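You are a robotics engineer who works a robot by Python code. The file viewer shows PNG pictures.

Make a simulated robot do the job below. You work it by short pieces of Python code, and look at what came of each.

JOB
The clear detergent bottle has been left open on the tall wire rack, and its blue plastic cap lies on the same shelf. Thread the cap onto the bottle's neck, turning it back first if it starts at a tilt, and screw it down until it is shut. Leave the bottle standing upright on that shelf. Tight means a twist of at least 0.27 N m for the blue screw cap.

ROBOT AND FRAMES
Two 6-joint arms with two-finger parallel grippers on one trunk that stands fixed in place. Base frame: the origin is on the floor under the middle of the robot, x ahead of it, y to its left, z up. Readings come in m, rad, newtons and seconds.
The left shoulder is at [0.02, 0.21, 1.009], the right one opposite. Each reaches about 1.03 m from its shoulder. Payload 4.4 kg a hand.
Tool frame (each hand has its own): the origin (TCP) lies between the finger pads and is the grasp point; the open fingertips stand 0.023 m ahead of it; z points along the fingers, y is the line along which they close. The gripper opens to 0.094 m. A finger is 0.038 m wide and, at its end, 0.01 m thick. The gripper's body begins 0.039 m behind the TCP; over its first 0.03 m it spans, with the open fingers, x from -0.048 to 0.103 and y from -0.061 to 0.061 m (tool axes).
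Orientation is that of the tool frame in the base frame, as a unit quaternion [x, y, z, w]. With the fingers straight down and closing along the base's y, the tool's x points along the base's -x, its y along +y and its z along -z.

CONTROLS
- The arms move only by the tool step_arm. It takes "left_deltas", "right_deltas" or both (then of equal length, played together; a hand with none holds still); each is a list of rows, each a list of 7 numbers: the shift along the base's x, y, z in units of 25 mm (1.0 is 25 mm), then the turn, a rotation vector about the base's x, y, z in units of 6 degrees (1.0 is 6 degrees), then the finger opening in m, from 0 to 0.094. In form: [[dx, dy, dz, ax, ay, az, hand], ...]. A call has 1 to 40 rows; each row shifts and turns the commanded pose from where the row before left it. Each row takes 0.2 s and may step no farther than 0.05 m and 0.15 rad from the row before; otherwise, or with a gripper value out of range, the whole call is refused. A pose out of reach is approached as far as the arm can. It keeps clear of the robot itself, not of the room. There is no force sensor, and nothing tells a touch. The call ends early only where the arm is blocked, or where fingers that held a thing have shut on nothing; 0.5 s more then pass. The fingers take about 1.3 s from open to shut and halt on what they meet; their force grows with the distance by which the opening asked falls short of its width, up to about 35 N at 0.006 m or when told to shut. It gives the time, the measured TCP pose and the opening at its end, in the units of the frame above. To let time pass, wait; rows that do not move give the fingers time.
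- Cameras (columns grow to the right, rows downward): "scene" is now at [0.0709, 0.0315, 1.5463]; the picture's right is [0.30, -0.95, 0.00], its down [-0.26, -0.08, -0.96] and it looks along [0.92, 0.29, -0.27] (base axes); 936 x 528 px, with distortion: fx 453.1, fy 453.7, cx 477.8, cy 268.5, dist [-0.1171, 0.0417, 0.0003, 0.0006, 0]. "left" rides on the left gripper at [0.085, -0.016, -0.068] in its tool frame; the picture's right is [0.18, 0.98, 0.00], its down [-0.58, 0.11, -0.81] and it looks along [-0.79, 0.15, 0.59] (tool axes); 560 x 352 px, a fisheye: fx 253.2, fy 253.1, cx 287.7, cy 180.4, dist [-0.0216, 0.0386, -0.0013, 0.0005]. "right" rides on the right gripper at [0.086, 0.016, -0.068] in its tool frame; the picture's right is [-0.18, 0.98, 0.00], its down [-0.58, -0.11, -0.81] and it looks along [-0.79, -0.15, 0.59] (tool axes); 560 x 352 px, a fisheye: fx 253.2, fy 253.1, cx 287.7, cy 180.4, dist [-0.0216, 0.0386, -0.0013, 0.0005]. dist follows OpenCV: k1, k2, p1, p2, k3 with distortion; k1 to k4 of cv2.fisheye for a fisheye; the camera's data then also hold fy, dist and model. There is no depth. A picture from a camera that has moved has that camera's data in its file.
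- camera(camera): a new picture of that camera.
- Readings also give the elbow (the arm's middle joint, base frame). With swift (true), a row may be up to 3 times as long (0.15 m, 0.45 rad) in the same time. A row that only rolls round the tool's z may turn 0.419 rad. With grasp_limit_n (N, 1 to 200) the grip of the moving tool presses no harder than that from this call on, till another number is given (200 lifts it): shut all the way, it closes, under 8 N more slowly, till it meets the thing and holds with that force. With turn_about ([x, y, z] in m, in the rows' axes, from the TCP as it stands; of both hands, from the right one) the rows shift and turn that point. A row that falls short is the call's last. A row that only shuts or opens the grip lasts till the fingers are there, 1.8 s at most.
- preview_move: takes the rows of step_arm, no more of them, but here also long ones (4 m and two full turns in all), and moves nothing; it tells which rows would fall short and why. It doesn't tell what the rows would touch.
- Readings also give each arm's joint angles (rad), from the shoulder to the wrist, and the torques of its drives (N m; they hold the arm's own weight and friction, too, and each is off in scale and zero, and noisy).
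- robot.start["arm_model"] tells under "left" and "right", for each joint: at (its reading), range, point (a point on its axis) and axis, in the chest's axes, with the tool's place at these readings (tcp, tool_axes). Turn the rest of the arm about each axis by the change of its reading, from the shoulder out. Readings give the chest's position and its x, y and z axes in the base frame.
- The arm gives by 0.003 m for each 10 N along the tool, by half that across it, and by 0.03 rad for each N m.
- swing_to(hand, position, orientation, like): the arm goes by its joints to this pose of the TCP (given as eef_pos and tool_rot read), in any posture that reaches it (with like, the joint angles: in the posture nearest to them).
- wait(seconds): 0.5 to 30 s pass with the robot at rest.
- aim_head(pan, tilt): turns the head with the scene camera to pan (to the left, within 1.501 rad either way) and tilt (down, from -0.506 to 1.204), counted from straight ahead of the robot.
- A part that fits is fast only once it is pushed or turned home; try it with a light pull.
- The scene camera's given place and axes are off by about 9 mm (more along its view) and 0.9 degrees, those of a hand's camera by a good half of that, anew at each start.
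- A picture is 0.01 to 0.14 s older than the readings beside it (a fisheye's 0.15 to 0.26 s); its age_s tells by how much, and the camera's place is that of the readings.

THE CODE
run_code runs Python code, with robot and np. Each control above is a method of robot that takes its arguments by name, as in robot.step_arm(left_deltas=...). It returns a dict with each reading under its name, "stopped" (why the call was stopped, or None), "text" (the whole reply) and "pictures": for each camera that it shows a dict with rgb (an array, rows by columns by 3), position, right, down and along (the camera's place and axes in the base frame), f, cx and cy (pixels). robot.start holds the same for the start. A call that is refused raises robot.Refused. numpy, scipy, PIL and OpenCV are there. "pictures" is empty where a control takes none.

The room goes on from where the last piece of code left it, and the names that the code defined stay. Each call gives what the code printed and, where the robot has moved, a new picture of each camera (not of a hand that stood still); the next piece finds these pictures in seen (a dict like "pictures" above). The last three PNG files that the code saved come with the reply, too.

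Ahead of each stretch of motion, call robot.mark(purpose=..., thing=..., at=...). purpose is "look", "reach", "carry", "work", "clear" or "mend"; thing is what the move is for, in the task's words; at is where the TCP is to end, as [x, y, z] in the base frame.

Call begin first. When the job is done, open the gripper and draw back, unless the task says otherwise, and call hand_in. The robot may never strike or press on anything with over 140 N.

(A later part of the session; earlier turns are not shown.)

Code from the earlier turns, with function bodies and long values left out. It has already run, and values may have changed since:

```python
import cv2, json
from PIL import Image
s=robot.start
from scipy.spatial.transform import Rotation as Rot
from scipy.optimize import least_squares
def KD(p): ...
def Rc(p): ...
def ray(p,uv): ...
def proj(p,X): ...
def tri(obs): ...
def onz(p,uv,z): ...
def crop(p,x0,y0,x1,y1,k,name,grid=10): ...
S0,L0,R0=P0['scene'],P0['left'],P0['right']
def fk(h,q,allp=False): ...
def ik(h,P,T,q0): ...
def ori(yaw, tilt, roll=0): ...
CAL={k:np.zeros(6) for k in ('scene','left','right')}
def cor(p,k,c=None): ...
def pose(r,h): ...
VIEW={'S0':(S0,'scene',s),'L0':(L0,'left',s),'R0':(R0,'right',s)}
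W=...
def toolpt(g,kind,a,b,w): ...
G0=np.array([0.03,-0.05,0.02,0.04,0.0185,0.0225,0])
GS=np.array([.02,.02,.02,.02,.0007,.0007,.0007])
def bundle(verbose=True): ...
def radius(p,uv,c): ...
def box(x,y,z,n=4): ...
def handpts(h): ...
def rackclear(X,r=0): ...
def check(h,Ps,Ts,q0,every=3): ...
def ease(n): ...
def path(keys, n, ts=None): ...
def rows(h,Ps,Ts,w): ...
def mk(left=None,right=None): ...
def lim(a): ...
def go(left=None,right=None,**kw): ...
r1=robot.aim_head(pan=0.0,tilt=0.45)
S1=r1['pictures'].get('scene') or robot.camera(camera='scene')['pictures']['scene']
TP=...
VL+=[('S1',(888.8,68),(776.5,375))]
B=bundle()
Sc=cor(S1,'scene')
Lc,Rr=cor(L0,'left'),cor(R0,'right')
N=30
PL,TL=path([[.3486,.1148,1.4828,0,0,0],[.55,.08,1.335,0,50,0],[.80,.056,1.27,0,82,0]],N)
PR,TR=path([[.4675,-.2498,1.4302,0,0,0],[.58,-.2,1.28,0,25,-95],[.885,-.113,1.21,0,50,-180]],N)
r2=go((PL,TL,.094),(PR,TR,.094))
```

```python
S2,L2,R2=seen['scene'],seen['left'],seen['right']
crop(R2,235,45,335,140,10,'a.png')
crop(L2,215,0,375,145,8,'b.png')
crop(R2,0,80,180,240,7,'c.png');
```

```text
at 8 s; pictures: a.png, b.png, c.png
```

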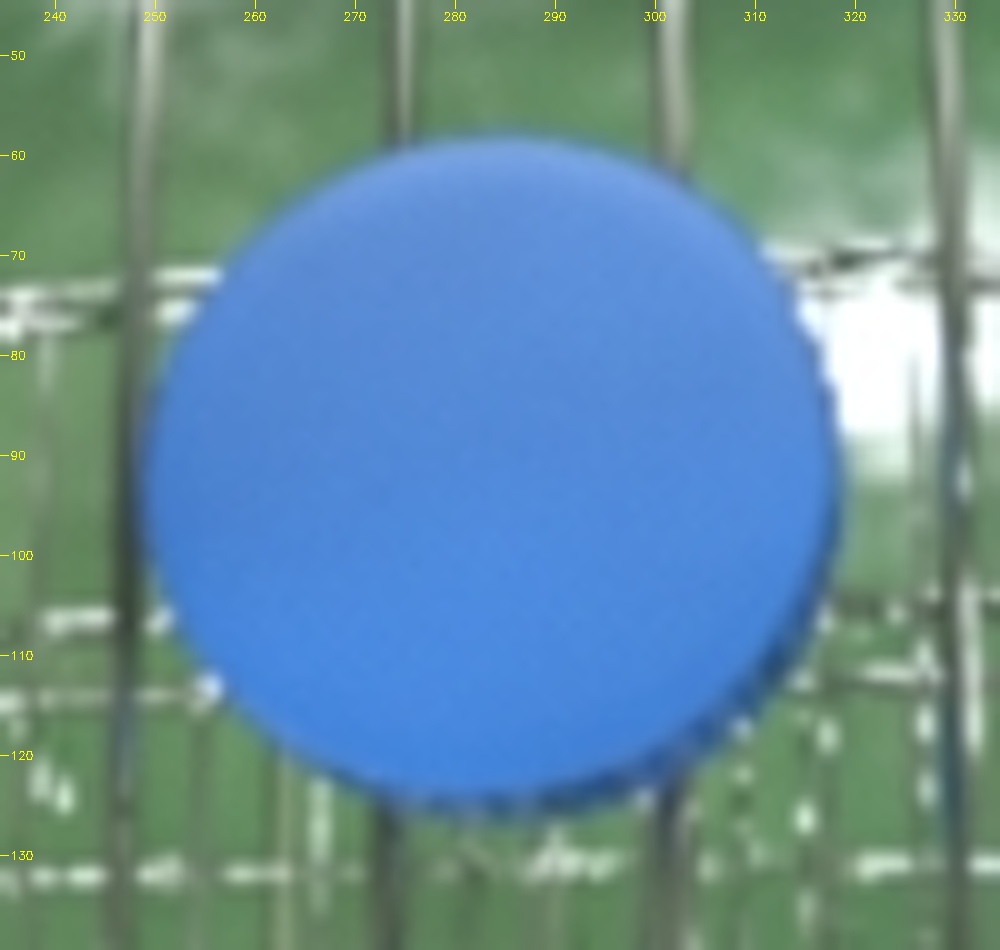

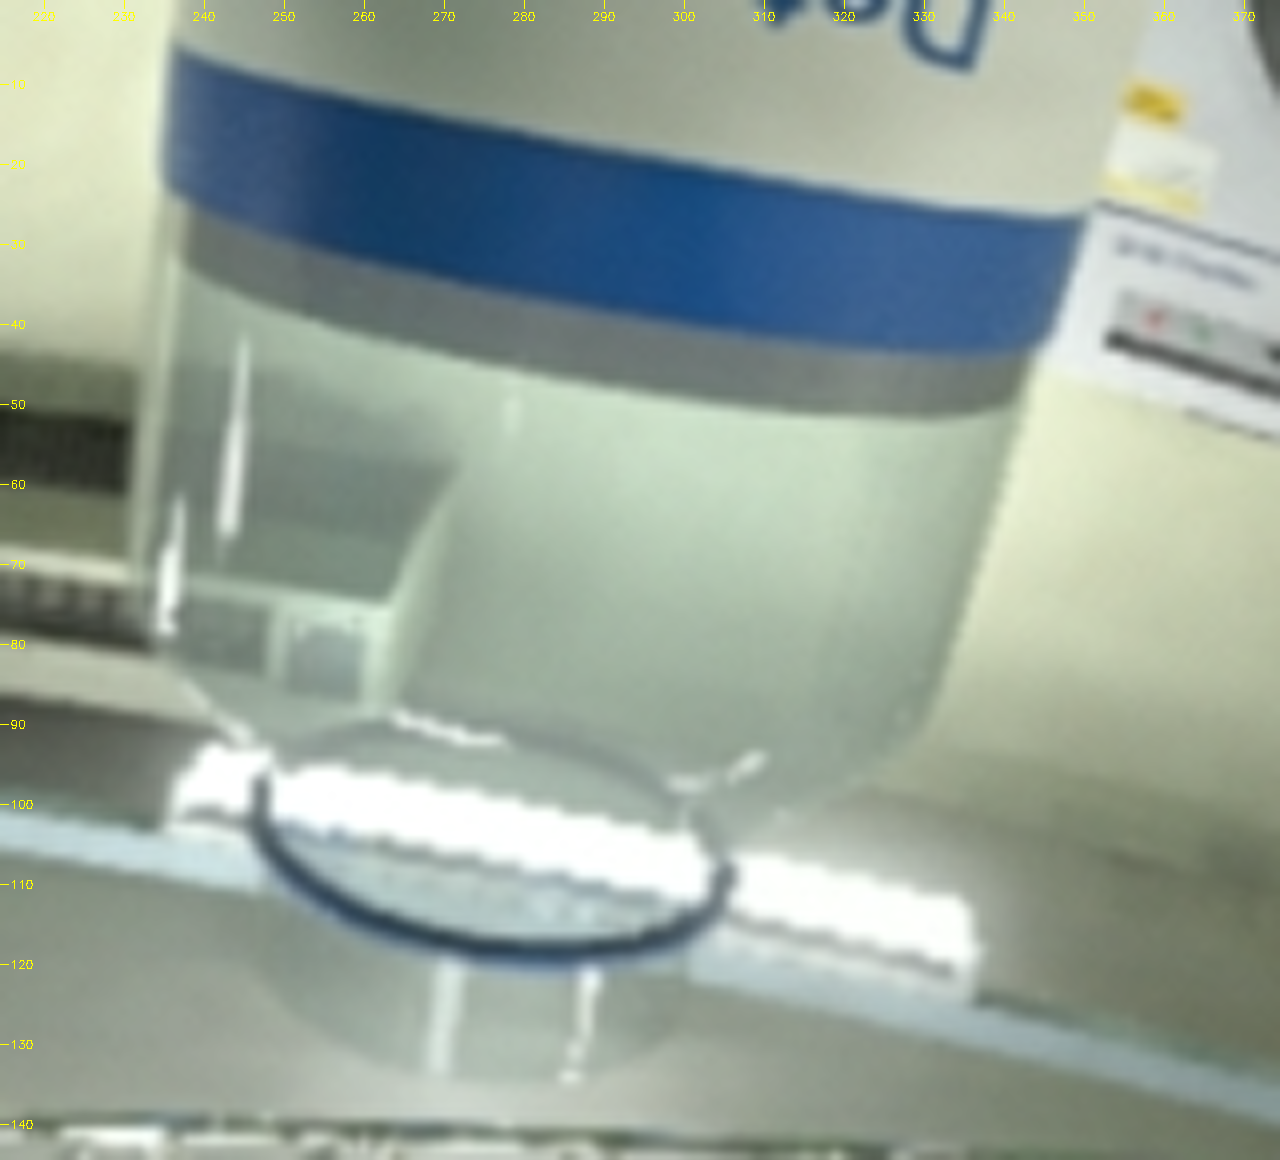

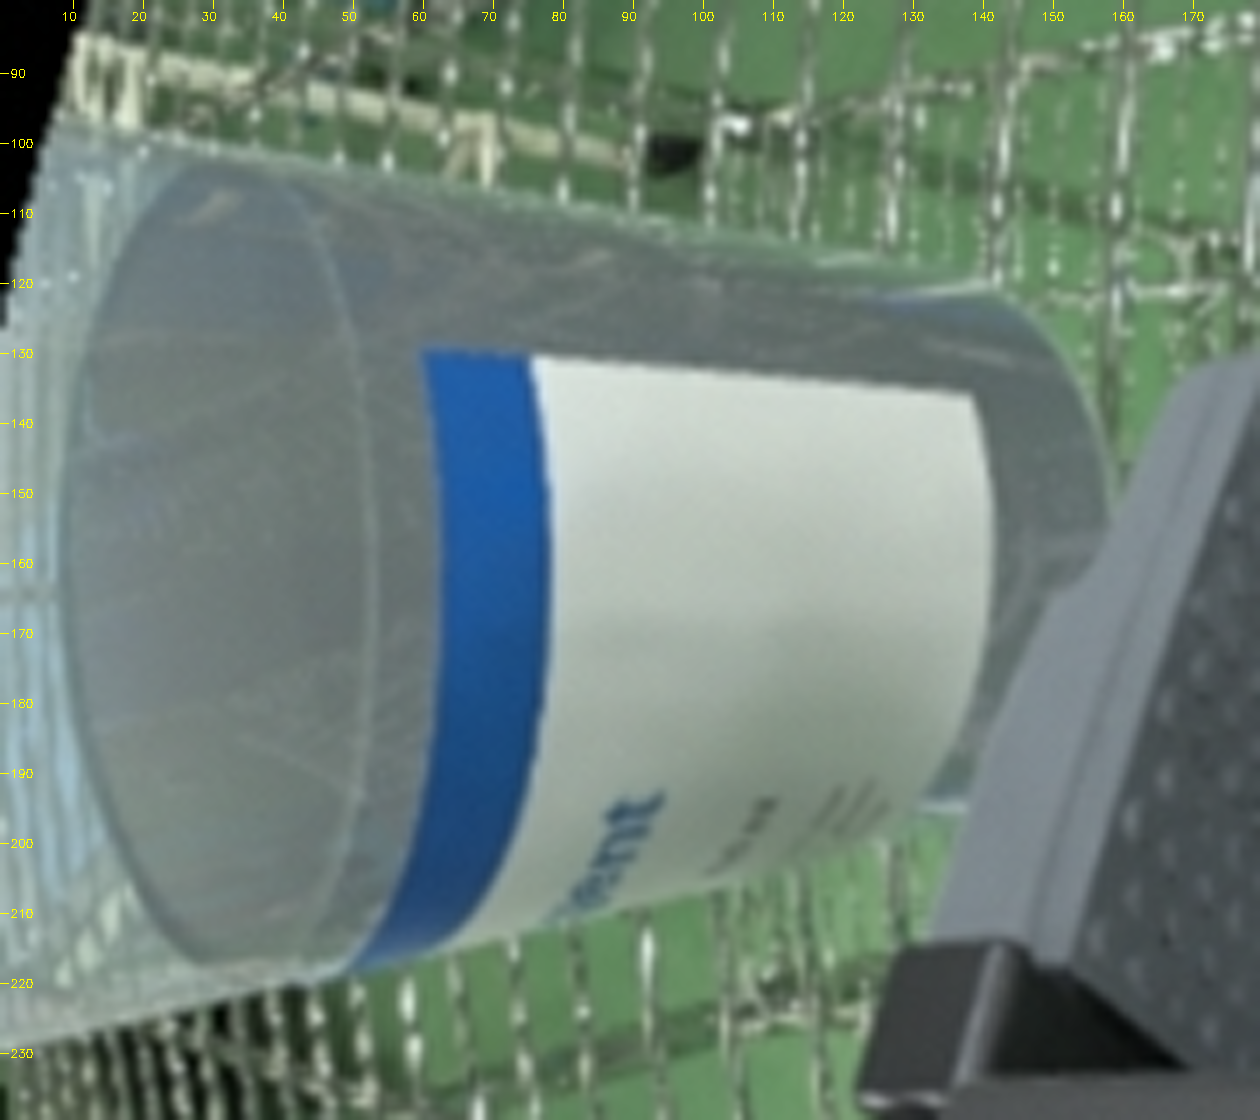

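```python
VIEW.update({'L2':(L2,'left',r2),'R2':(R2,'right',r2)})
SH=dict(bx=.92,by=.055,br=.0425,zt=1.225,zb=1.213,zl=1.143,z0=1.117,rr=.0265,zr=1.298,nr=.0245,zn=1.318,cx=.944,cy=-.111,cr=.0275,cz=1.134,zs=1.275,fr=.041)
CIRC=[('R2',('cx','cy','cz','cr'),[(285,57.8),(270,61),(257,71),(249.5,86),(248.7,97),(253,109),(262,118.7),(280,123.7),(295,121.3),(308,112),(316,98),(316.8,84),(311,70.5),(300,61)]),
('R2',('cx','cy','z0','cr'),[(287,126.6),(298,124.3),(308,117.7),(315,108.3)]),
('S1',('cx','cy','cz','cr'),[(508.2,247),(534.6,247.3),(521,241.7),(521,252.4)]),('S1',('cx','cy','z0','cr'),[(521.4,259)]),
('L2',('bx','by','zt','br'),[(240,25.3),(260,32),(280,36.7),(300,40.4),(320,43),(338,43.5)]),
('L2',('bx','by','zb','br'),[(242,6.8),(260,11.5),(280,15.8),(300,19.6),(320,23.3),(340,26.2)]),
('L2',('bx','by','zr','rr'),[(247.3,99),(250,107),(260,114),(270,117.2),(280,118.3),(290,117.6),(300,114.6),(305.3,109)]),
('L2',('bx','by','zn','nr'),[(255,127.5),(265,132.8),(277,135),(288,134),(297,130)]),
('R2',('bx','by','zt','br'),[(60,130),(62.6,150),(62.7,170),(60.7,190),(55,210)]),
('R2',('bx','by','zb','br'),[(75.3,130.5),(78.2,150),(78.1,170),(75.3,190),(68.5,208.5)]),
('R2',('bx','by','zl','br'),[(138.5,136),(141.4,152),(140.8,170),(136.5,184)]),
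('R2',('bx','by','z0','fr'),[(150,128),(155.5,138),(158.3,150)]),
('S1',('bx','by','z0','fr'),[(440,267)]),('S1',('bx','by','zl','br'),[(439,253.8)]),('S1',('bx','by','zb','br'),[(438,220.4)]),('S1',('bx','by','zt','br'),[(438,214.4)]),('S1',('bx','by','zr','rr'),[(437,174.9)]),('S1',('bx','by','zn','nr'),[(437,160.3)])]
SIL=[('L2',('bx','by','br'),[(235.6,7),(234.4,21),(231,62),(350,28),(346,41),(336.5,70)]),
('R2',('bx','by','br'),[(10,97),(50,104),(100,112.7),(135,118.7),(5,228),(40,220.5),(70,213.6),(100,206),(122,199.5)]),
('S1',('bx','by','br'),[(459.7,213),(460,240)]),('S0',('bx','by','br'),[(564.7,308),(609.7,312),(562,345),(605.8,348)]),
('S1',('bx','by','nr'),[(423.6,166),(449.7,166)])]
ANG=np.linspace(0,2*np.pi,181)
def circ3(c,r,ax=None):
    U=np.c_[np.cos(ANG),np.sin(ANG),0*ANG]*r
    if ax is not None: U=Rot.align_vectors([ax],[[0,0,1]])[0].apply(U)
    return np.array(c)+U
def cdist(C,uvs):
    uvs=np.array(uvs,float);A=C[:-1];D=C[1:]-A;E=uvs[:,None]-A[None];t=np.clip((E*D).sum(2)/(D*D).sum(1),0,1)
    F=E-t[...,None]*D;d=np.linalg.norm(F,axis=2);i=d.argmin(1);j=np.arange(len(uvs))
    return d[j,i]*np.sign(D[i,0]*F[j,i,1]-D[i,1]*F[j,i,0])
def sil(p,c,r,uvs,ax=np.array([0,0,1.])):
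    d=np.atleast_2d(ray(p,uvs));n=np.cross(d,ax);n/=np.linalg.norm(n,axis=1)[:,None];v=np.array(c)-p['position']
    rng=np.linalg.norm(np.cross(v,ax))/np.linalg.norm(np.cross(d,ax),axis=1)
    return (np.abs(n@v)-r)/rng*p['f']
def bundle2(verbose=True):
    global G
    names=list(W);X0=[tri([(cor(VIEW[v][0],VIEW[v][1]),uv) for v,uv in W[n].items()])[0] for n in names]
    ks=list(CAL);sk=list(SH);vs=list(VIEW);ns=len(sk);nv=len(vs)
    x0=np.r_[np.concatenate([CAL[k] for k in ks]),G0,[SH[k] for k in sk],np.zeros(6*nv),np.concatenate(X0)];lab=[]
    def f(x):
        lab.clear()
        c={k:x[6*i:6*i+6] for i,k in enumerate(ks)};g=x[18:25];sh=dict(zip(sk,x[25:25+ns]));dv=x[25+ns:25+ns+6*nv].reshape(-1,6);X=x[25+ns+6*nv:].reshape(-1,3)
        V={v:cor(VIEW[v][0],VIEW[v][1],c[VIEW[v][1]]+dv[i]) for i,v in enumerate(vs)};o=[];f.V=V
        for n,Xi in zip(names,X):
            for v,uv in W[n].items(): o.append((proj(V[v],Xi)-uv)/0.7);lab.append((n,v))
        V0={}
        for v,h,kind,a,b,uv in TP:
            r=VIEW[v][2];P,T=pose(r,h)
            if VIEW[v][1]==h and v not in V0: V0[v]=cor(VIEW[v][0],h,c[h])
            o.append((proj(V0[v] if VIEW[v][1]==h else V[v],P+T@toolpt(g,kind,a,b,r[h+'_width']))-uv)/(0.8 if kind=='s' else 1.3));lab.append((v,h,kind,a,b))
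        for v,a,b in VL:
            n=np.cross(ray(V[v],a),ray(V[v],b));o.append([n[2]*450/1.0]);lab.append((v,'vert'))
        for v,k,uv in CIRC: o.append(cdist(proj(V[v],circ3([sh[a] for a in k[:3]],sh[k[3]])),uv)/.6);lab.append((v,k))
        for v,k,uv in SIL: o.append(sil(V[v],[sh[k[0]],sh[k[1]],1.2],sh[k[2]],uv)/.6);lab.append((v,k))
        for k in ks:
            sc=1 if k=='scene' else .6
            o.append(c[k]/(np.array([.006,.006,.008,.011,.011,.011])*sc));lab.append(k)
        o.append((dv/np.array([.0004]*3+[.002]*3)).ravel());lab.append('dv')
        o.append((g-G0)/GS);lab.append('g')
        f.o=o;return np.concatenate(o)
    r=least_squares(f,x0,loss='soft_l1',f_scale=2,x_scale='jac',max_nfev=12);f(r.x)
    for i,k in enumerate(ks): CAL[k]=r.x[6*i:6*i+6]
    sd=np.sqrt(np.diag(np.linalg.pinv(r.jac.T@r.jac)));G=r.x[18:25]
    for i,k in enumerate(sk): SH[k]=r.x[25+i]
    for l,o in zip(lab,f.o):
        if np.abs(o).max()>1.8: print(l,np.round(o,1))
    for i,k in enumerate(ks): print(k,CAL[k],sd[6*i:6*i+6])
    print('g',G);print({k:(round(float(SH[k]),4),round(float(sd[25+i]),4)) for i,k in enumerate(sk)})
    return f.V
import time;t=time.time();V=bundle2();print(time.time()-t)
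```

```text
code15:60: RuntimeWarning: invalid value encountered in sqrt
  sd=np.sqrt(np.diag(np.linalg.pinv(r.jac.T@r.jac)));G=r.x[18:25]
('L0', 'left', 's', 1, -1) [-1.9  0.1]
('R2', ('bx', 'by', 'br')) [ 0.1 -0.8 -1.2 -0.8 -0.7  0.3  0.4 -0.6 -2.9]
scene [ 1.9  0.2  1.6 -1.5  0.8  0. ]
dv [-0.  -0.3  0.3  0.   0.  -0.   0.1 -0.   0.1 -0.6  0.3  0.1  0.1 -0.1  0.1  0.3  0.4 -0.   0.2  0.3 -0.2 -0.1 -0.   0.  -0.2 -2.3 -0.6  1.6 -0.2 -0.2 -0.5
  0.8 -1.6 -0.6 -1.3 -0.4]
scene [ 0.0115  0.0011  0.0126 -0.0168  0.0088  0.0001] [0.0005 0.0009 0.0006 0.0021 0.0018 0.0017]
left [ 0.0017  0.0013  0.002  -0.002   0.0023  0.0033] [0.0002 0.0007 0.0005 0.0029 0.0023 0.002 ]
right [ 0.0062 -0.0003 -0.0069 -0.0038 -0.0025  0.0054] [0.0004 0.0007 0.0006 0.0026 0.0034 0.0025]
g [ 0.0272 -0.0492  0.0218  0.0393  0.0187  0.0221  0.001 ]
{'bx': (0.9176, 0.0009), 'by': (0.0567, 0.0006), 'br': (0.0421, 0.0002), 'zt': (1.2323, 0.0007), 'zb': (1.2194, 0.0007), 'zl': (1.1511, 0.001), 'z0': (1.1199, 0.0015), 'rr': (0.0256, 0.0004), 'zr': (1.3014, 0.0009), 'nr': (0.0247, 0.0007), 'zn': (1.3182, 0.0011), 'cx': (0.9475, 0.001), 'cy': (-0.1119, 0.0006), 'cr': (0.0274, 0.0003), 'cz': (1.1347, 0.0014), 'zs': (1.275, nan), 'fr': (0.0387, 0.001)}
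5.398959636688232
at 8 s; pictures: none, as the robot has not moved
```

```python
b=np.array([SH['bx'],SH['by'],1.25])
print('shoulder',radius(V['L2'],(230.5,75),b),radius(V['L2'],(330,90),b))
crop(S2,380,140,600,320,5,'a.png')
print(ik('right',np.array([.944,-.112,1.151]),ori(0,47,-180),r2['right_joint angles']))
KL=[.848,.0567,1.25,0,83,0];KR=[.935,-.112,1.172,0,47,-180]
PL,TL=path([[.80,.056,1.27,0,82,0],KL],6);PR,TR=path([[.885,-.113,1.21,0,50,-180],KR],6)
wr=np.linspace(.091,.076,6)
print(robot.preview_move(**mk(None,(np.vstack([PR,[[.944,-.112,1.15]]]),TR+[TR[-1]],.076)))['text'])
robot.mark(purpose='reach',thing='detergent bottle (left hand) and blue cap (right hand)',at=KL[:3])
r3=go((PL,TL,.094),(PR,TR,wr))
```

```text
shoulder (np.float64(-0.0414), np.float64(1.2776)) (np.float64(0.0414), np.float64(1.2755))
(array([-0.293 ,  1.0986,  0.    ,  0.5985, -0.6644,  0.7837, -2.683 ]), np.float64(3.71107987895888e-13))
every row is in reach
time: 9.2
left_eef_pos: [0.8474, 0.0559, 1.2507]
left_tool_rot: [0.001, 0.749, 0.0, 0.663]
left_width: 0.0936
left_joint angles: [-0.262, 0.707, 0.0, 1.442, -2.532, 0.541, 2.285]
left_joint torques: [-11.52, -33.39, 0.07, -10.83, 0.05, 0.69, 0.08]
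left_elbow: [0.3433, 0.2417, 1.3442]
right_eef_pos: [0.9344, -0.1126, 1.1711]
right_tool_rot: [0.917, 0.0, 0.4, -0.001]
right_width: 0.0759
right_joint angles: [-0.304, 1.056, 0.0, 0.635, -0.667, 0.791, -2.677]
right_joint torques: [-17.88, -52.1, 0.12, -13.31, -1.88, -1.13, -0.04]
right_elbow: [0.4274, -0.1564, 1.2347]
left joints allow a turn about the tool's z of: [4.189, -0.698]
right joints allow a turn about the tool's z of: [5.585, -0.349]
chest position: [0.0004, 0.0, 1.0087]
chest axes: [[1.0, 0.0, 0.0], [0.0, 1.0, 0.0], [0.0, 0.0, 1.0]]
head pan, tilt: [-0.002, 0.452]
left meas-cmd mm [-0.6 -0.8  0.7] deg [ 0.08 -0.03 -0.09]
right meas-cmd mm [-0.6 -0.6 -0.9] deg [ 0.11 -0.13  0.05]
at 9 s; pictures: scene, right, left, a.png
```

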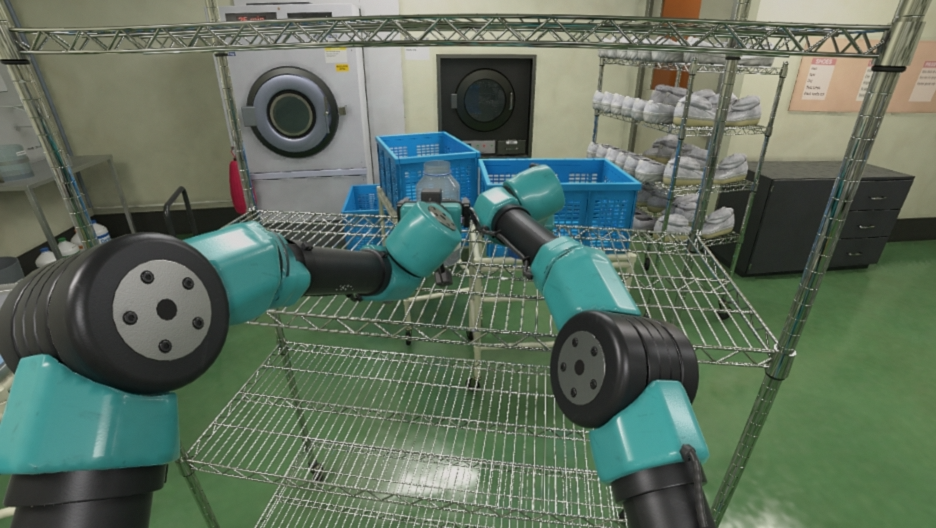

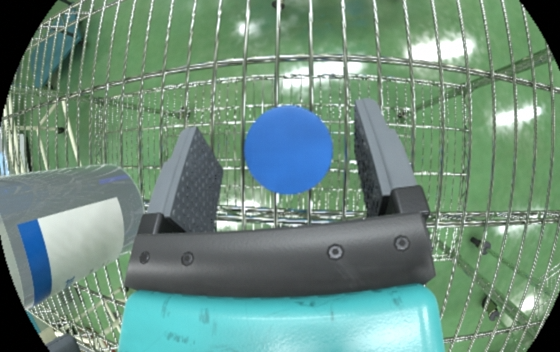

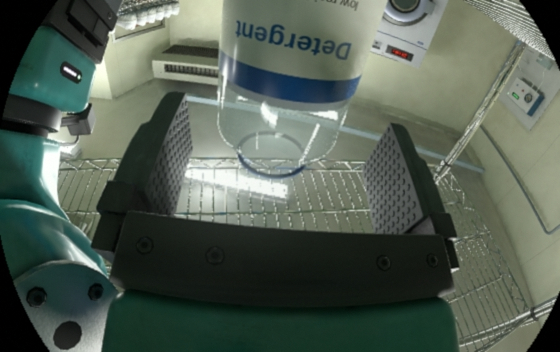

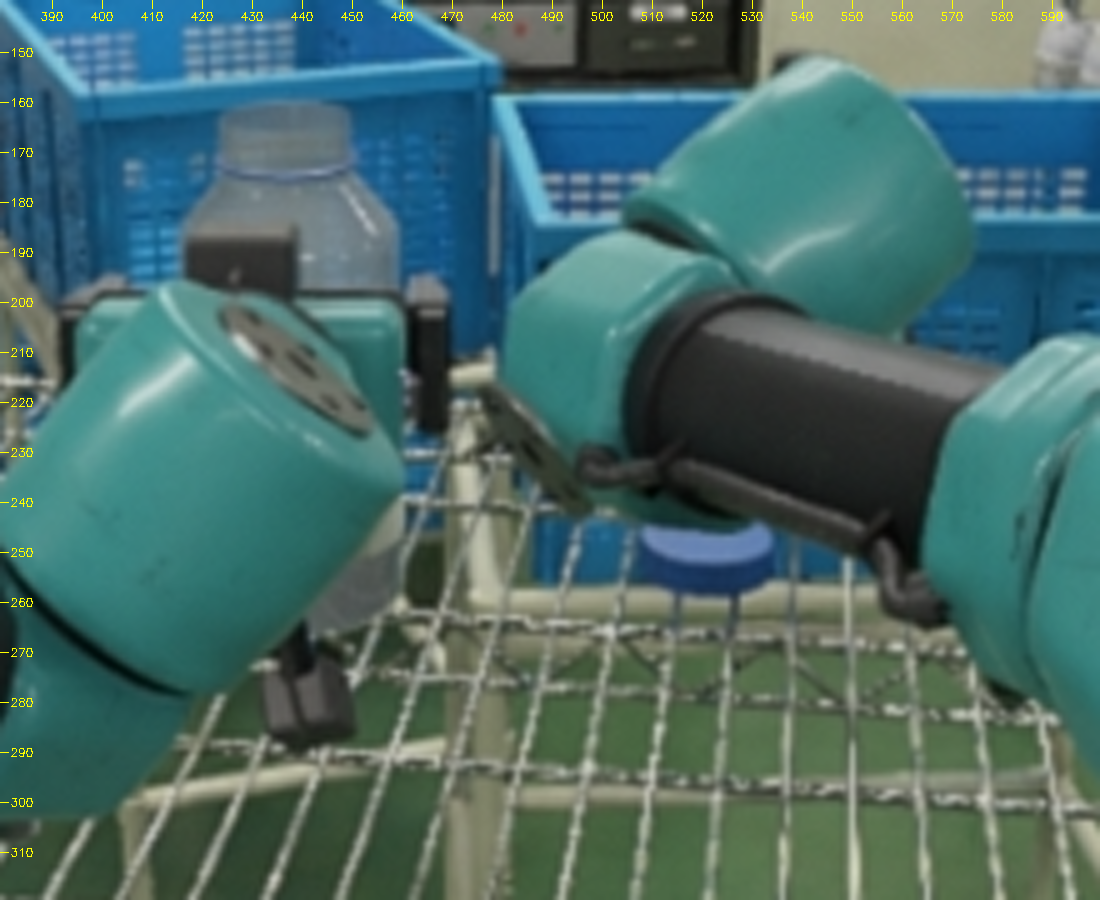

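```python
S3,L3,R3=seen['scene'],seen['left'],seen['right']
def over(p,curves,x0,y0,x1,y1,k,name,grid=10):
    c=crop(p,x0,y0,x1,y1,k,name,grid)
    for C in curves:
        for u in np.atleast_2d(proj(p,C))[::3]: cv2.circle(c,(int((u[0]-x0+.5)*k),int((u[1]-y0+.5)*k)),1,(255,0,0),-1)
    Image.fromarray(c).save(name)
def cc(*k): return circ3([SH[a] for a in k[:3]],SH[k[3]])
over(cor(R3,'right'),[cc('cx','cy','cz','cr')],180,40,380,230,6,'a.png')
over(cor(L3,'left'),[cc('bx','by',z,r) for z,r in(('zt','br'),('zb','br'),('zr','rr'),('zn','nr'))],205,0,395,200,6,'b.png')
crop(R2,200,15,380,205,6,'c.png');
```

```text
at 9 s; pictures: a.png, b.png, c.png
```

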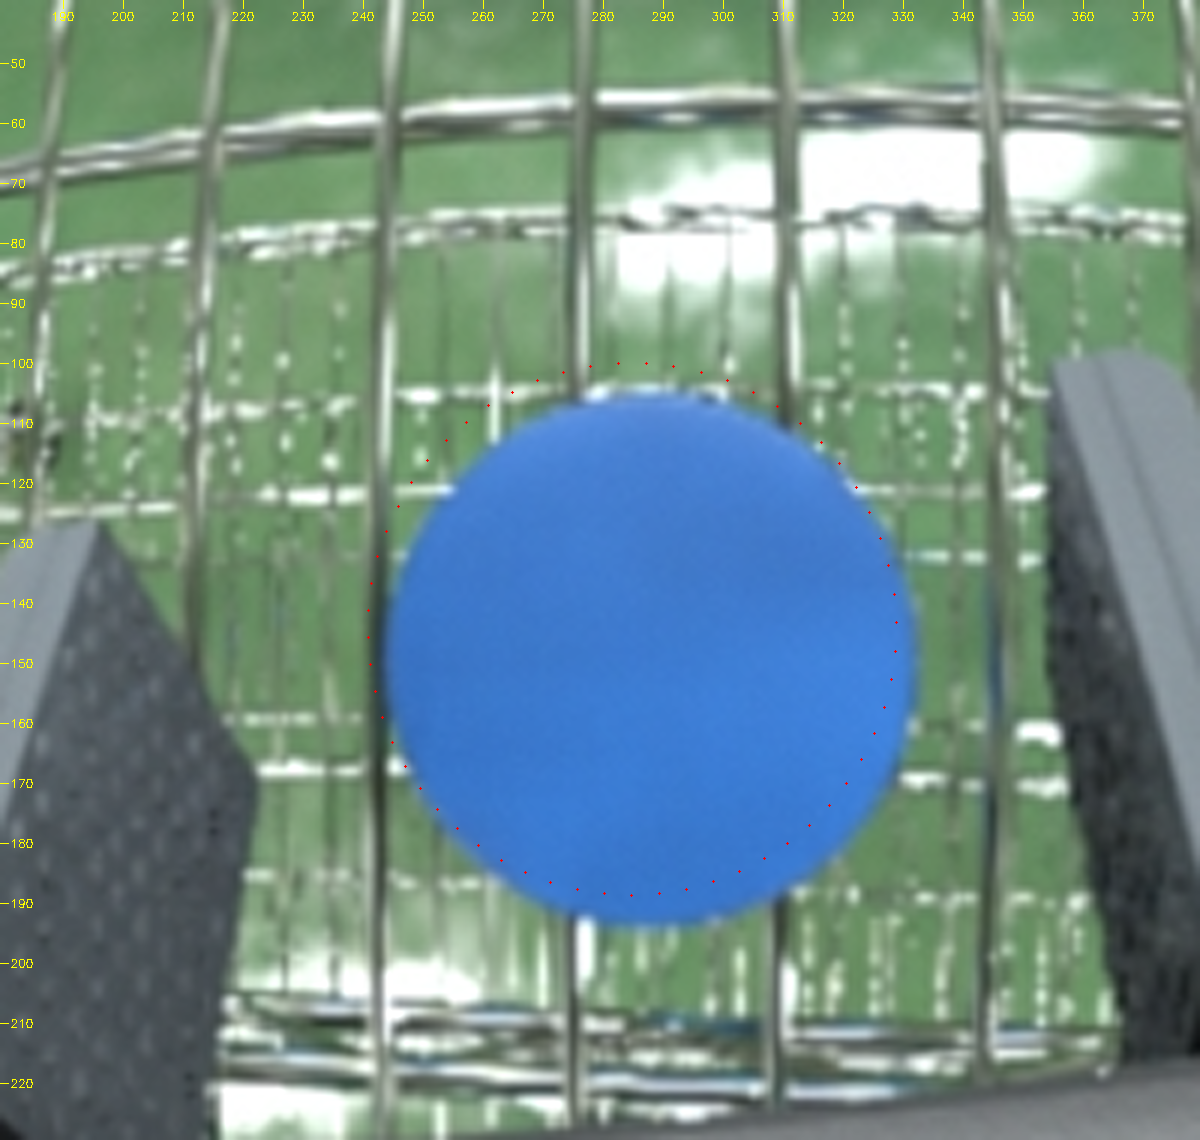

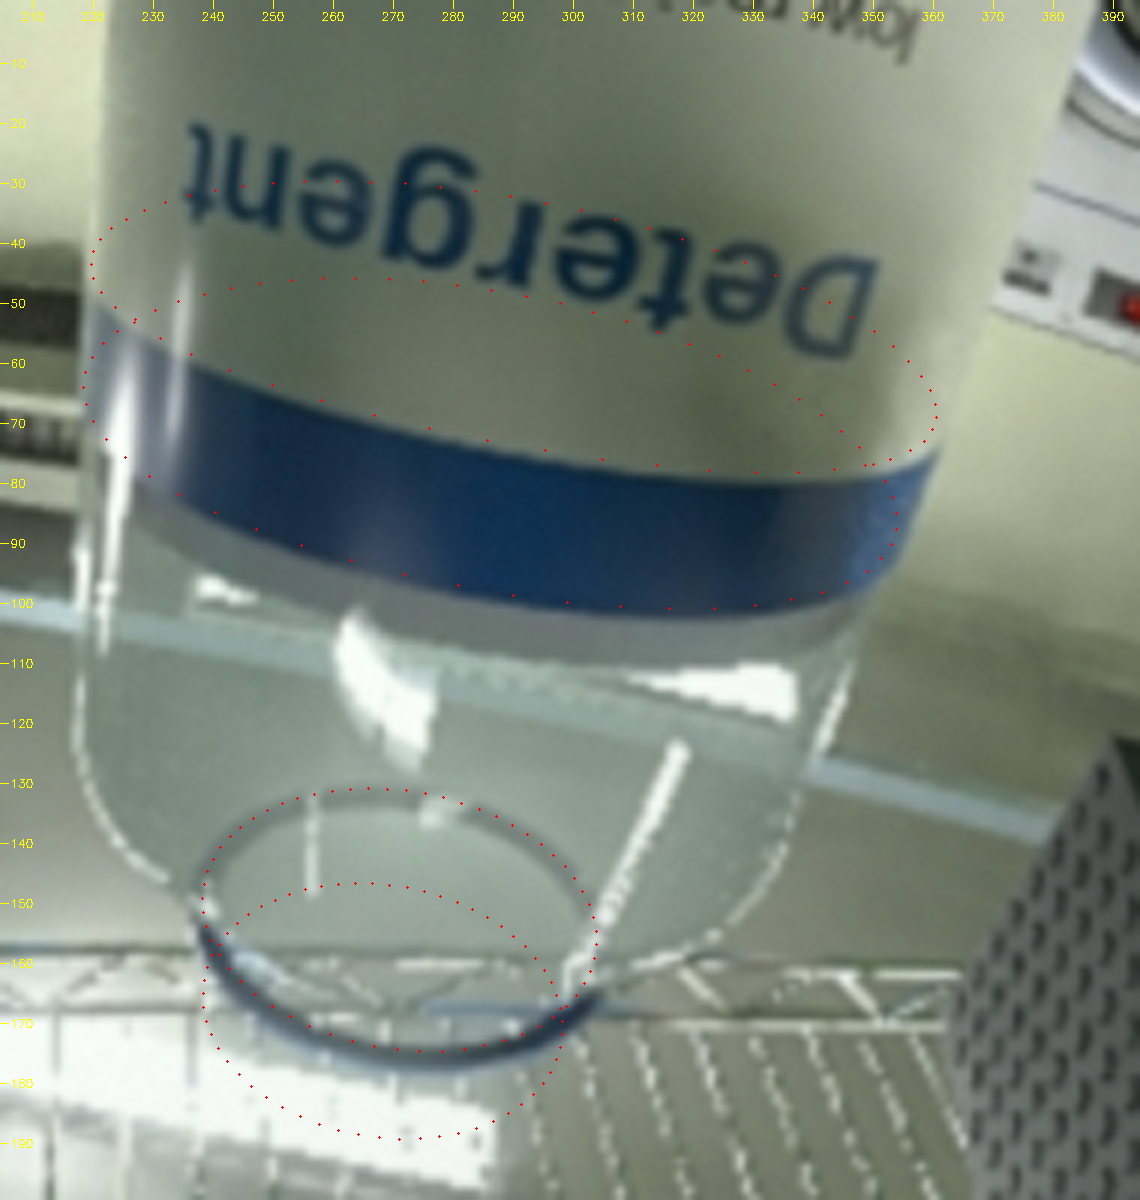

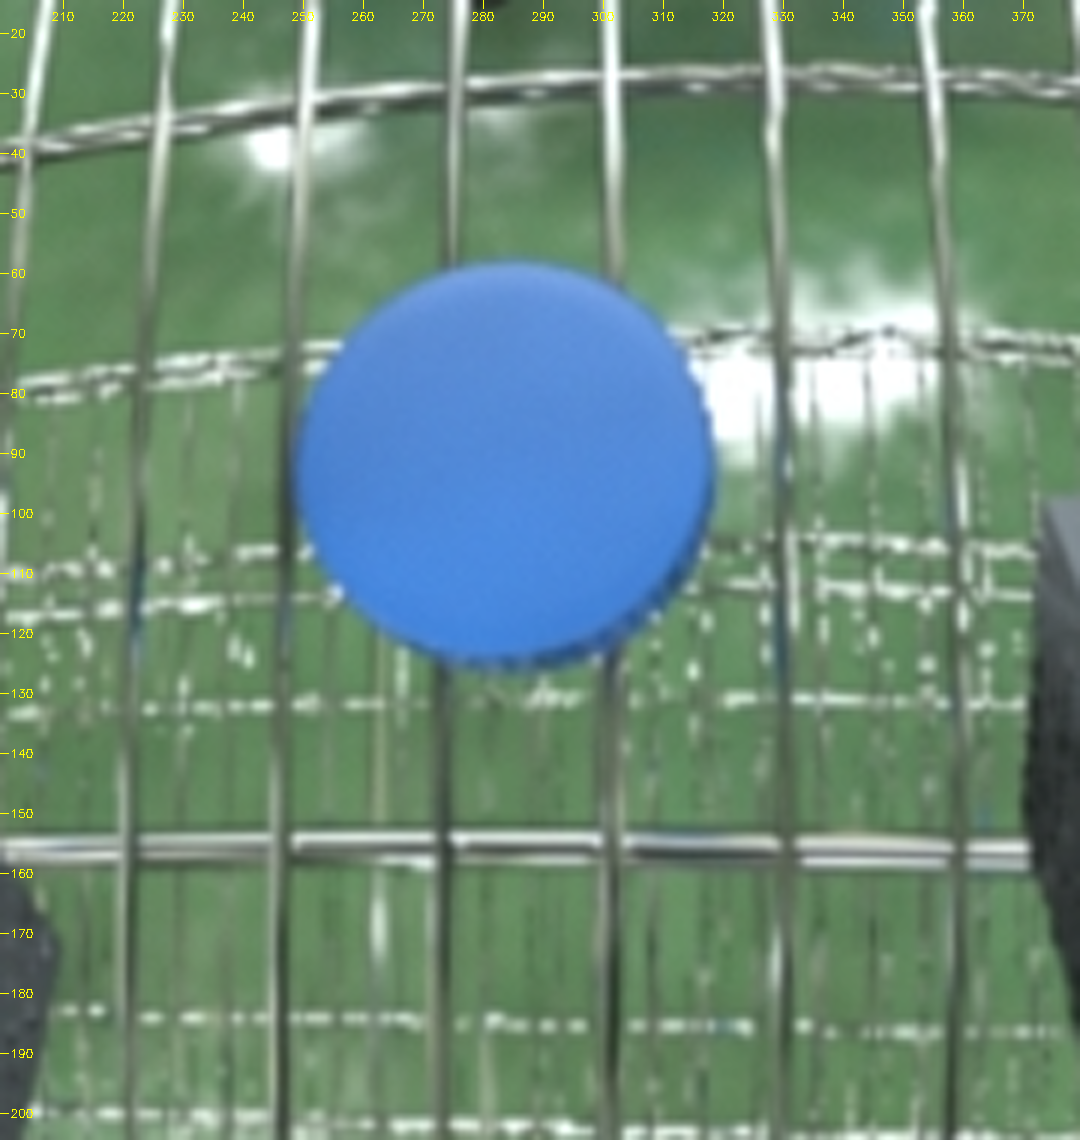

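```python
VIEW.update({'L3':(L3,'left',r3),'R3':(R3,'right',r3)})
CIRC+=[('R3',('cx','cy','cz','cr'),[(288,104.8),(270,108.5),(255,120.5),(246,136),(243.7,150),(247.5,168),(260,184.3),(275,192),(288,194),(305,190.5),(320,180),(329.5,165),(332.5,149),(329,133),(321,120.5),(305,108.3)]),
('L3',('bx','by','zt','br'),[(240,85.5),(260,93.3),(280,98.3),(300,101.6),(320,102.6),(340,100.5)]),
('L3',('bx','by','zb','br'),[(240,60.8),(260,67.5),(280,73),(300,77),(320,79.6),(340,80),(355,77.6)]),
('L3',('bx','by','zr','rr'),[(238.7,155),(243,164),(252,170.7),(265,175),(280,176.2),(292,173.6),(300,168.3),(270,132.3),(250,135.7),(290,138.7)])]
SIL+=[('L3',('bx','by','br'),[(222.3,10),(218.7,50),(216.3,115),(384,8),(371,47),(360.7,76),(354,93)])]
for i,(a,b) in enumerate([((226.7,35),(215,62.7)),((250.7,31.7),(245,59.7)),((275.5,29.5),(276.6,57.8)),((301.5,28),(310.6,57.2)),((328.4,27.5),(345,57.3))]): W[f'xa{i}']={'R2':a,'R3':b}
for i,(a,b) in enumerate([((246.2,156),(243,218)),((273,155.8),(275.2,219.3)),((301,156),(308.6,220.7))]): W[f'xb{i}']={'R2':a,'R3':b}
TP+=[('R3','right','f',1,-1,(196,126)),('R3','right','f',-1,-1,(223,170.5)),('R3','right','f',1,1,(354.7,100))]
V=bundle2()
for n in W:
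    if n[0]=='x': print(n,tri([(V[v],uv) for v,uv in W[n].items()]))
# noise of readings: compare the camera place given with the tool reading and with the command
for nm,p,r,h in(('R0',R0,s,'right'),('R2',R2,r2,'right'),('R3',R3,r3,'right'),('L0',L0,s,'left'),('L2',L2,r2,'left'),('L3',L3,r3,'left')):
    P,T=pose(r,h);print(nm,T.T@(p['position']-P),T.T@p['along'],T.T@p['right'],'fk-meas',((fk(h,r[h+'_joint angles'])[0]-P)*1e3).round(1))
def fitcirc(p,uvs,r,c0,ax=None):
    o=least_squares(lambda c:cdist(proj(p,circ3(c,r,ax)),uvs),c0,x_scale=1e-3);return o.x,o.fun.std().round(2)
print('cap from R3 alone',fitcirc(cor(R3,'right'),CIRC[-4][2],SH['cr'],[.947,-.112,1.135]))
```

```text
('S0', 'right', 'o', -1, 1) [-1.9 -0. ]
('R3', 'right', 'f', 1, 1) [-2.1 -0.2]
('S1', ('cx', 'cy', 'cz', 'cr')) [ 1.6  0.1 -1.6  2. ]
('R2', ('bx', 'by', 'br')) [-0.2 -1.1 -1.5 -1.1 -1.1 -0.   0.2 -0.7 -2.9]
scene [ 1.9  0.2  1.5 -1.5  0.8 -0. ]
dv [-0.2 -0.5  0.5  0.1 -0.  -0.2  0.1  0.   0.1 -0.6  0.1  0.4 -0.  -0.  -0.   0.1  0.2  0.1  0.3  0.4 -0.4 -0.   0.1  0.1 -0.  -1.1 -1.2  0.9 -0.1 -0.   0.5
  2.1 -1.9 -1.1 -0.2 -0.  -0.5 -0.7  1.4  0.6  0.3 -0.7 -1.3 -2.3  0.9  1.  -1.1 -0.4]
scene [ 0.0113  0.0011  0.0121 -0.0166  0.0089 -0.0001] [0.0005 0.001  0.0006 0.0021 0.0017 0.0017]
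left [ 0.0016  0.0013  0.0016 -0.0017  0.0027  0.0023] [0.0002 0.0007 0.0005 0.0026 0.002  0.0018]
right [ 0.0061 -0.0004 -0.0073 -0.0039 -0.0032  0.0056] [0.0003 0.0007 0.0005 0.0026 0.0031 0.0024]
g [ 0.028  -0.0495  0.0215  0.0391  0.0188  0.0219  0.0012]
{'bx': (0.9173, 0.0008), 'by': (0.0568, 0.0004), 'br': (0.0424, 0.0002), 'zt': (1.2323, 0.0005), 'zb': (1.2195, 0.0005), 'zl': (1.1509, 0.0008), 'z0': (1.1218, 0.0014), 'rr': (0.0257, 0.0002), 'zr': (1.3019, 0.0008), 'nr': (0.0247, 0.0007), 'zn': (1.3186, 0.001), 'cx': (0.9457, 0.0008), 'cy': (-0.1128, 0.0005), 'cr': (0.027, 0.0002), 'cz': (1.1377, 0.0014), 'zs': (1.275, nan), 'fr': (0.0404, 0.001)}
xa0 (array([ 1.0191, -0.0645,  1.1176]), [array([0.1, 0. ]), array([-0.1, -0. ])])
xa1 (array([ 1.0141, -0.089 ,  1.1208]), [array([0.1, 0. ]), array([-0.1, -0. ])])
xa2 (array([ 1.0099, -0.1119,  1.1224]), [array([-0.,  0.]), array([ 0., -0.])])
xa3 (array([ 1.0054, -0.1348,  1.1248]), [array([-0.,  0.]), array([ 0., -0.])])
xa4 (array([ 1.0029, -0.1578,  1.1235]), [array([-0.2,  0.1]), array([ 0.2, -0.1])])
xb0 (array([ 0.9003, -0.0708,  1.1148]), [array([-0.4, -0. ]), array([0.5, 0. ])])
xb1 (array([ 0.8972, -0.0946,  1.1139]), [array([-0.1,  0. ]), array([ 0.1, -0. ])])
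xb2 (array([ 0.894 , -0.1184,  1.1139]), [array([ 0., -0.]), array([-0.,  0.])])
R0 [ 0.0854  0.0139 -0.0674] [-0.7928 -0.148   0.5912] [-0.1844  0.9828 -0.0012] fk-meas [ 0.8 -0.8 -0.3]
R2 [ 0.0864  0.0174 -0.0667] [-0.7927 -0.1464  0.5917] [-0.1825  0.9832 -0.0013] fk-meas [ 0.7 -1.5  0.6]
R3 [ 0.086   0.0154 -0.0698] [-0.7918 -0.1492  0.5925] [-0.1836  0.983   0.0023] fk-meas [ 0.2 -0.1  2.1]
L0 [ 0.0862 -0.0171 -0.0678] [-0.793   0.1491  0.5907] [0.1852 0.9827 0.0007] fk-meas [ 0.3  0.8 -0.7]
L2 [ 0.0847 -0.0157 -0.0698] [-0.7916  0.1473  0.593 ] [0.1832 0.983  0.0003] fk-meas [-0.2 -0.3  0.3]
L3 [ 0.0858 -0.0157 -0.0693] [-0.7924  0.1488  0.5916] [0.1851 0.9827 0.0007] fk-meas [-0.6 -0.2  0.1]
cap from R3 alone (array([ 0.9441, -0.1137,  1.1379]), np.float64(0.22))
at 9 s; pictures: none, as the robot has not moved
```

```python
MOUNT={}
for h,lst,t in(('right',((R0,s),(R2,r2),(R3,r3)),[.086,.016,-.068]),('left',((L0,s),(L2,r2),(L3,r3)),[.0853,-.016,-.0683])):
    MOUNT[h]=(np.array(t),Rot.from_matrix([pose(r,h)[1].T@Rc(p) for p,r in lst]).mean().as_matrix())
def best(r,h,p=None,cmd=None,wc=1.5):
    Ps=[pose(r,h)[0]];Ts=[pose(r,h)[1]];w=[1.]
    if p is not None:
        T=Rc(p)@MOUNT[h][1].T;Ps.append(p['position']-T@MOUNT[h][0]);Ts.append(T);w.append(.6)
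    if cmd is not None: Ps.append(cmd[0]);Ts.append(cmd[1]);w.append(wc)
    return np.average(Ps,0,w),Rot.from_matrix(Ts).mean(w).as_matrix()
def hcam(p,h,PT):
    q=dict(p);q['position']=PT[0]+PT[1]@MOUNT[h][0];q['right'],q['down'],q['along']=(PT[1]@MOUNT[h][1]).T;return q
def K2(k): return np.array(k[:3]),ori(*k[3:])
for v,p,r,h,k in(('R0',R0,s,'right',None),('L0',L0,s,'left',None),('R2',R2,r2,'right',K2([.885,-.113,1.21,0,50,-180])),('R3',R3,r3,'right',K2(KR)),('L2',L2,r2,'left',K2([.80,.056,1.27,0,82,0])),('L3',L3,r3,'left',K2(KL))):
    VIEW[v]=(hcam(p,h,best(r,h,p,k)),h,r)
Sm=dict(S1)
for a in('position','right','down','along'): Sm[a]=np.mean([x[a] for x in(S1,S2,S3)],0)
print([x['position'] for x in(S1,S2,S3)],[x['along'] for x in(S1,S2,S3)])
VIEW['S1']=(Sm,'scene',r1)
V=bundle2()
for n in W:
    if n[0]=='x': print(n,tri([(V[v],uv) for v,uv in W[n].items()])[0])
print('cap from R3 alone',fitcirc(cor(VIEW['R3'][0],'right'),CIRC[-4][2],SH['cr'],[.947,-.112,1.135]))
```

```text
[array([ 0.0734, -0.0002,  1.5273]), array([ 0.0734, -0.0002,  1.5273]), array([ 0.0733, -0.0002,  1.5273])] [array([ 0.8997, -0.0011, -0.4364]), array([ 0.8997, -0.0013, -0.4365]), array([ 0.8997, -0.0012, -0.4364])]
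('R2', ('bx', 'by', 'br')) [-0.1 -0.9 -1.2 -0.8 -0.8  0.2  0.4 -0.6 -2.9]
scene [ 1.9  0.2  1.6 -1.6  0.8  0. ]
dv [-0.  -0.1  0.2  0.   0.1  0.   0.  -0.   0.  -0.6 -0.1 -0.2  0.  -0.1  0.1  0.4 -0.1 -0.2  0.1  0.1 -0.2 -0.2  0.  -0.   0.3 -1.  -1.1  0.8 -0.   0.3  1.6
  1.2 -0.9 -1.4  0.5  0.5 -0.1 -0.   0.8  0.1  0.3 -0.4 -2.2 -0.4 -0.2  0.4 -1.3 -0.4]
scene [ 0.0115  0.0011  0.013  -0.0173  0.0086  0.    ] [0.0005 0.0009 0.0006 0.002  0.0017 0.0017]
left [ 0.0008  0.0007  0.0022 -0.0019  0.0044  0.0027] [0.0002 0.0006 0.0004 0.0026 0.002  0.0018]
right [ 0.0054 -0.0003 -0.0055 -0.0044 -0.0045  0.0083] [0.0003 0.0006 0.0005 0.0026 0.0031 0.0023]
g [ 0.0269 -0.0488  0.0216  0.0393  0.0187  0.0222  0.001 ]
{'bx': (0.9167, 0.0008), 'by': (0.0564, 0.0004), 'br': (0.0418, 0.0002), 'zt': (1.2317, 0.0005), 'zb': (1.219, 0.0005), 'zl': (1.1509, 0.0008), 'z0': (1.12, 0.0013), 'rr': (0.0253, 0.0002), 'zr': (1.3004, 0.0007), 'nr': (0.0245, 0.0006), 'zn': (1.3169, 0.0009), 'cx': (0.9456, 0.0007), 'cy': (-0.1114, 0.0005), 'cr': (0.0272, 0.0002), 'cz': (1.135, 0.0012), 'zs': (-20.053, nan), 'fr': (0.0386, 0.001)}
xa0 [ 1.0209 -0.0621  1.1123]
xa1 [ 1.0157 -0.087   1.1155]
xa2 [ 1.0114 -0.1104  1.1172]
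xa3 [ 1.0066 -0.1338  1.1197]
xa4 [ 1.0039 -0.1571  1.1187]
xb0 [ 0.8998 -0.0684  1.1104]
xb1 [ 0.8966 -0.0925  1.1095]
xb2 [ 0.8932 -0.1167  1.1096]
cap from R3 alone (array([ 0.9451, -0.1127,  1.1345]), np.float64(0.22))
at 9 s; pictures: none, as the robot has not moved
```

```python
KL2=[.9055,.0566,1.25,0,83,0];KR2=[.9417,-.112,1.151,0,47,-180]
PL,TL=path([KL,KL2],7);PR,TR=path([KR,KR2],7)
robot.mark(purpose='reach',thing='detergent bottle (left hand) and blue cap (right hand)',at=KL2[:3])
r4=go((PL,TL,.094),(PR,TR,np.linspace(.076,.066,7)))
```

```text
time: 11.1
left_eef_pos: [0.9056, 0.057, 1.2503]
left_tool_rot: [0.001, 0.749, 0.0, 0.663]
left_width: 0.0936
left_joint angles: [-0.248, 0.836, 0.0, 1.199, -2.426, 0.445, 2.157]
left_joint torques: [-12.69, -36.97, -0.15, -11.36, 0.03, 0.64, 0.12]
left_elbow: [0.3828, 0.2206, 1.307]
right_eef_pos: [0.9409, -0.112, 1.1496]
right_tool_rot: [0.917, 0.001, 0.4, -0.002]
right_width: 0.066
right_joint angles: [-0.291, 1.077, 0.0, 0.649, -0.679, 0.757, -2.66]
right_joint torques: [-17.87, -53.51, 0.04, -14.11, -1.95, -1.11, -0.05]
right_elbow: [0.4333, -0.1573, 1.2267]
left joints allow a turn about the tool's z of: [4.363, -0.698]
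right joints allow a turn about the tool's z of: [5.585, -0.349]
chest position: [0.0004, 0.0, 1.0087]
chest axes: [[1.0, 0.0, 0.0], [0.0, 1.0, 0.0], [0.0, 0.0, 1.0]]
head pan, tilt: [-0.002, 0.452]
left meas-cmd mm [0.1 0.4 0.3] deg [ 0.08 -0.03 -0.09]
right meas-cmd mm [-0.8  0.  -1.4] deg [ 0.16 -0.13  0.2 ]
at 11 s; pictures: scene, right, left
```

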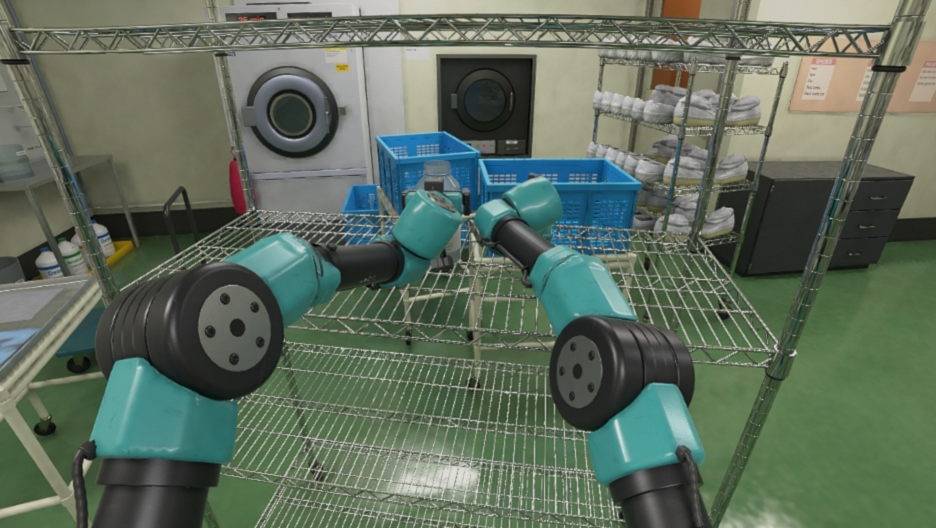

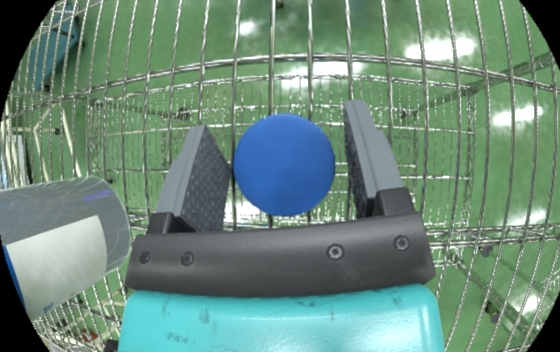

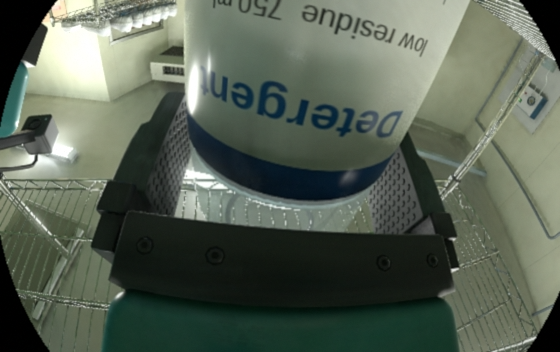

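```python
S4,L4,R4=seen['scene'],seen['left'],seen['right']
from scipy.ndimage import map_coordinates, gaussian_filter
I3=(np.zeros(3),np.eye(3))
def blue(p):
    a=p['rgb'].astype(float);return (a[...,2]-np.maximum(a[...,0],a[...,1]))/(a.sum(2)/3+25)
def edgepts(p,C,im,sgn,rad=5,step=3,thr=0.03):
    # sub-pixel edges along the normals of projected curve C (N x 2)
    t=np.gradient(C,axis=0);n=np.c_[t[:,1],-t[:,0]];n/=np.linalg.norm(n,axis=1)[:,None]
    if ((C-C.mean(0))*n).sum()<0: n=-n
    ss=np.arange(-rad,rad+.01,.25);o=[];ii=[]
    for i in range(0,len(C)-1,step):
        q=C[i]+ss[:,None]*n[i]
        if q.min()<0 or q[:,0].max()>im.shape[1]-1 or q[:,1].max()>im.shape[0]-1: continue
        v=gaussian_filter(map_coordinates(im,[q[:,1],q[:,0]],order=1),3);g=sgn*np.gradient(v)*4;j=g.argmax()
        if g[j]>thr and 0<j<len(ss)-1: o.append(q[j]);ii.append(i)
    return np.array(o),np.array(ii)
def fitcap(p,c0,ax=None,r=None):
    r=SH['cr'] if r is None else r;c=np.array(c0,float)
    for rad in(7,3):
        e,_=edgepts(p,proj(p,circ3(c,r,ax)),blue(p),-1,rad,thr=.06)
        o=least_squares(lambda c:cdist(proj(p,circ3(c,r,ax)),e),c,x_scale=1e-3,loss='cauchy',f_scale=.7);c=o.x
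    return c,len(e),np.median(np.abs(o.fun)).round(2)
PT=best(r4,'right',R4,K2(KR2));pr=cor(hcam(R4,'right',PT),'right');c4=fitcap(pr,[.9453,-.112,1.135]);print(c4,'tool',PT[1].T@(c4[0]-PT[0]),'corner',PT[0]+PT[1]@[-.0187,0,.0225])
PTl=best(r4,'left',L4,K2(KL2));pl=cor(hcam(L4,'left',PTl),'left')
over(pl,[cc('bx','by',z,r) for z,r in(('zt','br'),('zb','br'),('zr','rr'))],160,0,480,240,4,'b.png',20)
over(pr,[circ3(c4[0],SH['cr'])],190,90,390,240,5,'a.png')
```

```text
(array([ 0.9441, -0.1125,  1.1344]), 60, np.float64(0.26)) tool [-0.0096  0.0002  0.0128] corner [ 0.9451 -0.1122  1.1211]
at 11 s; pictures: b.png, a.png
```

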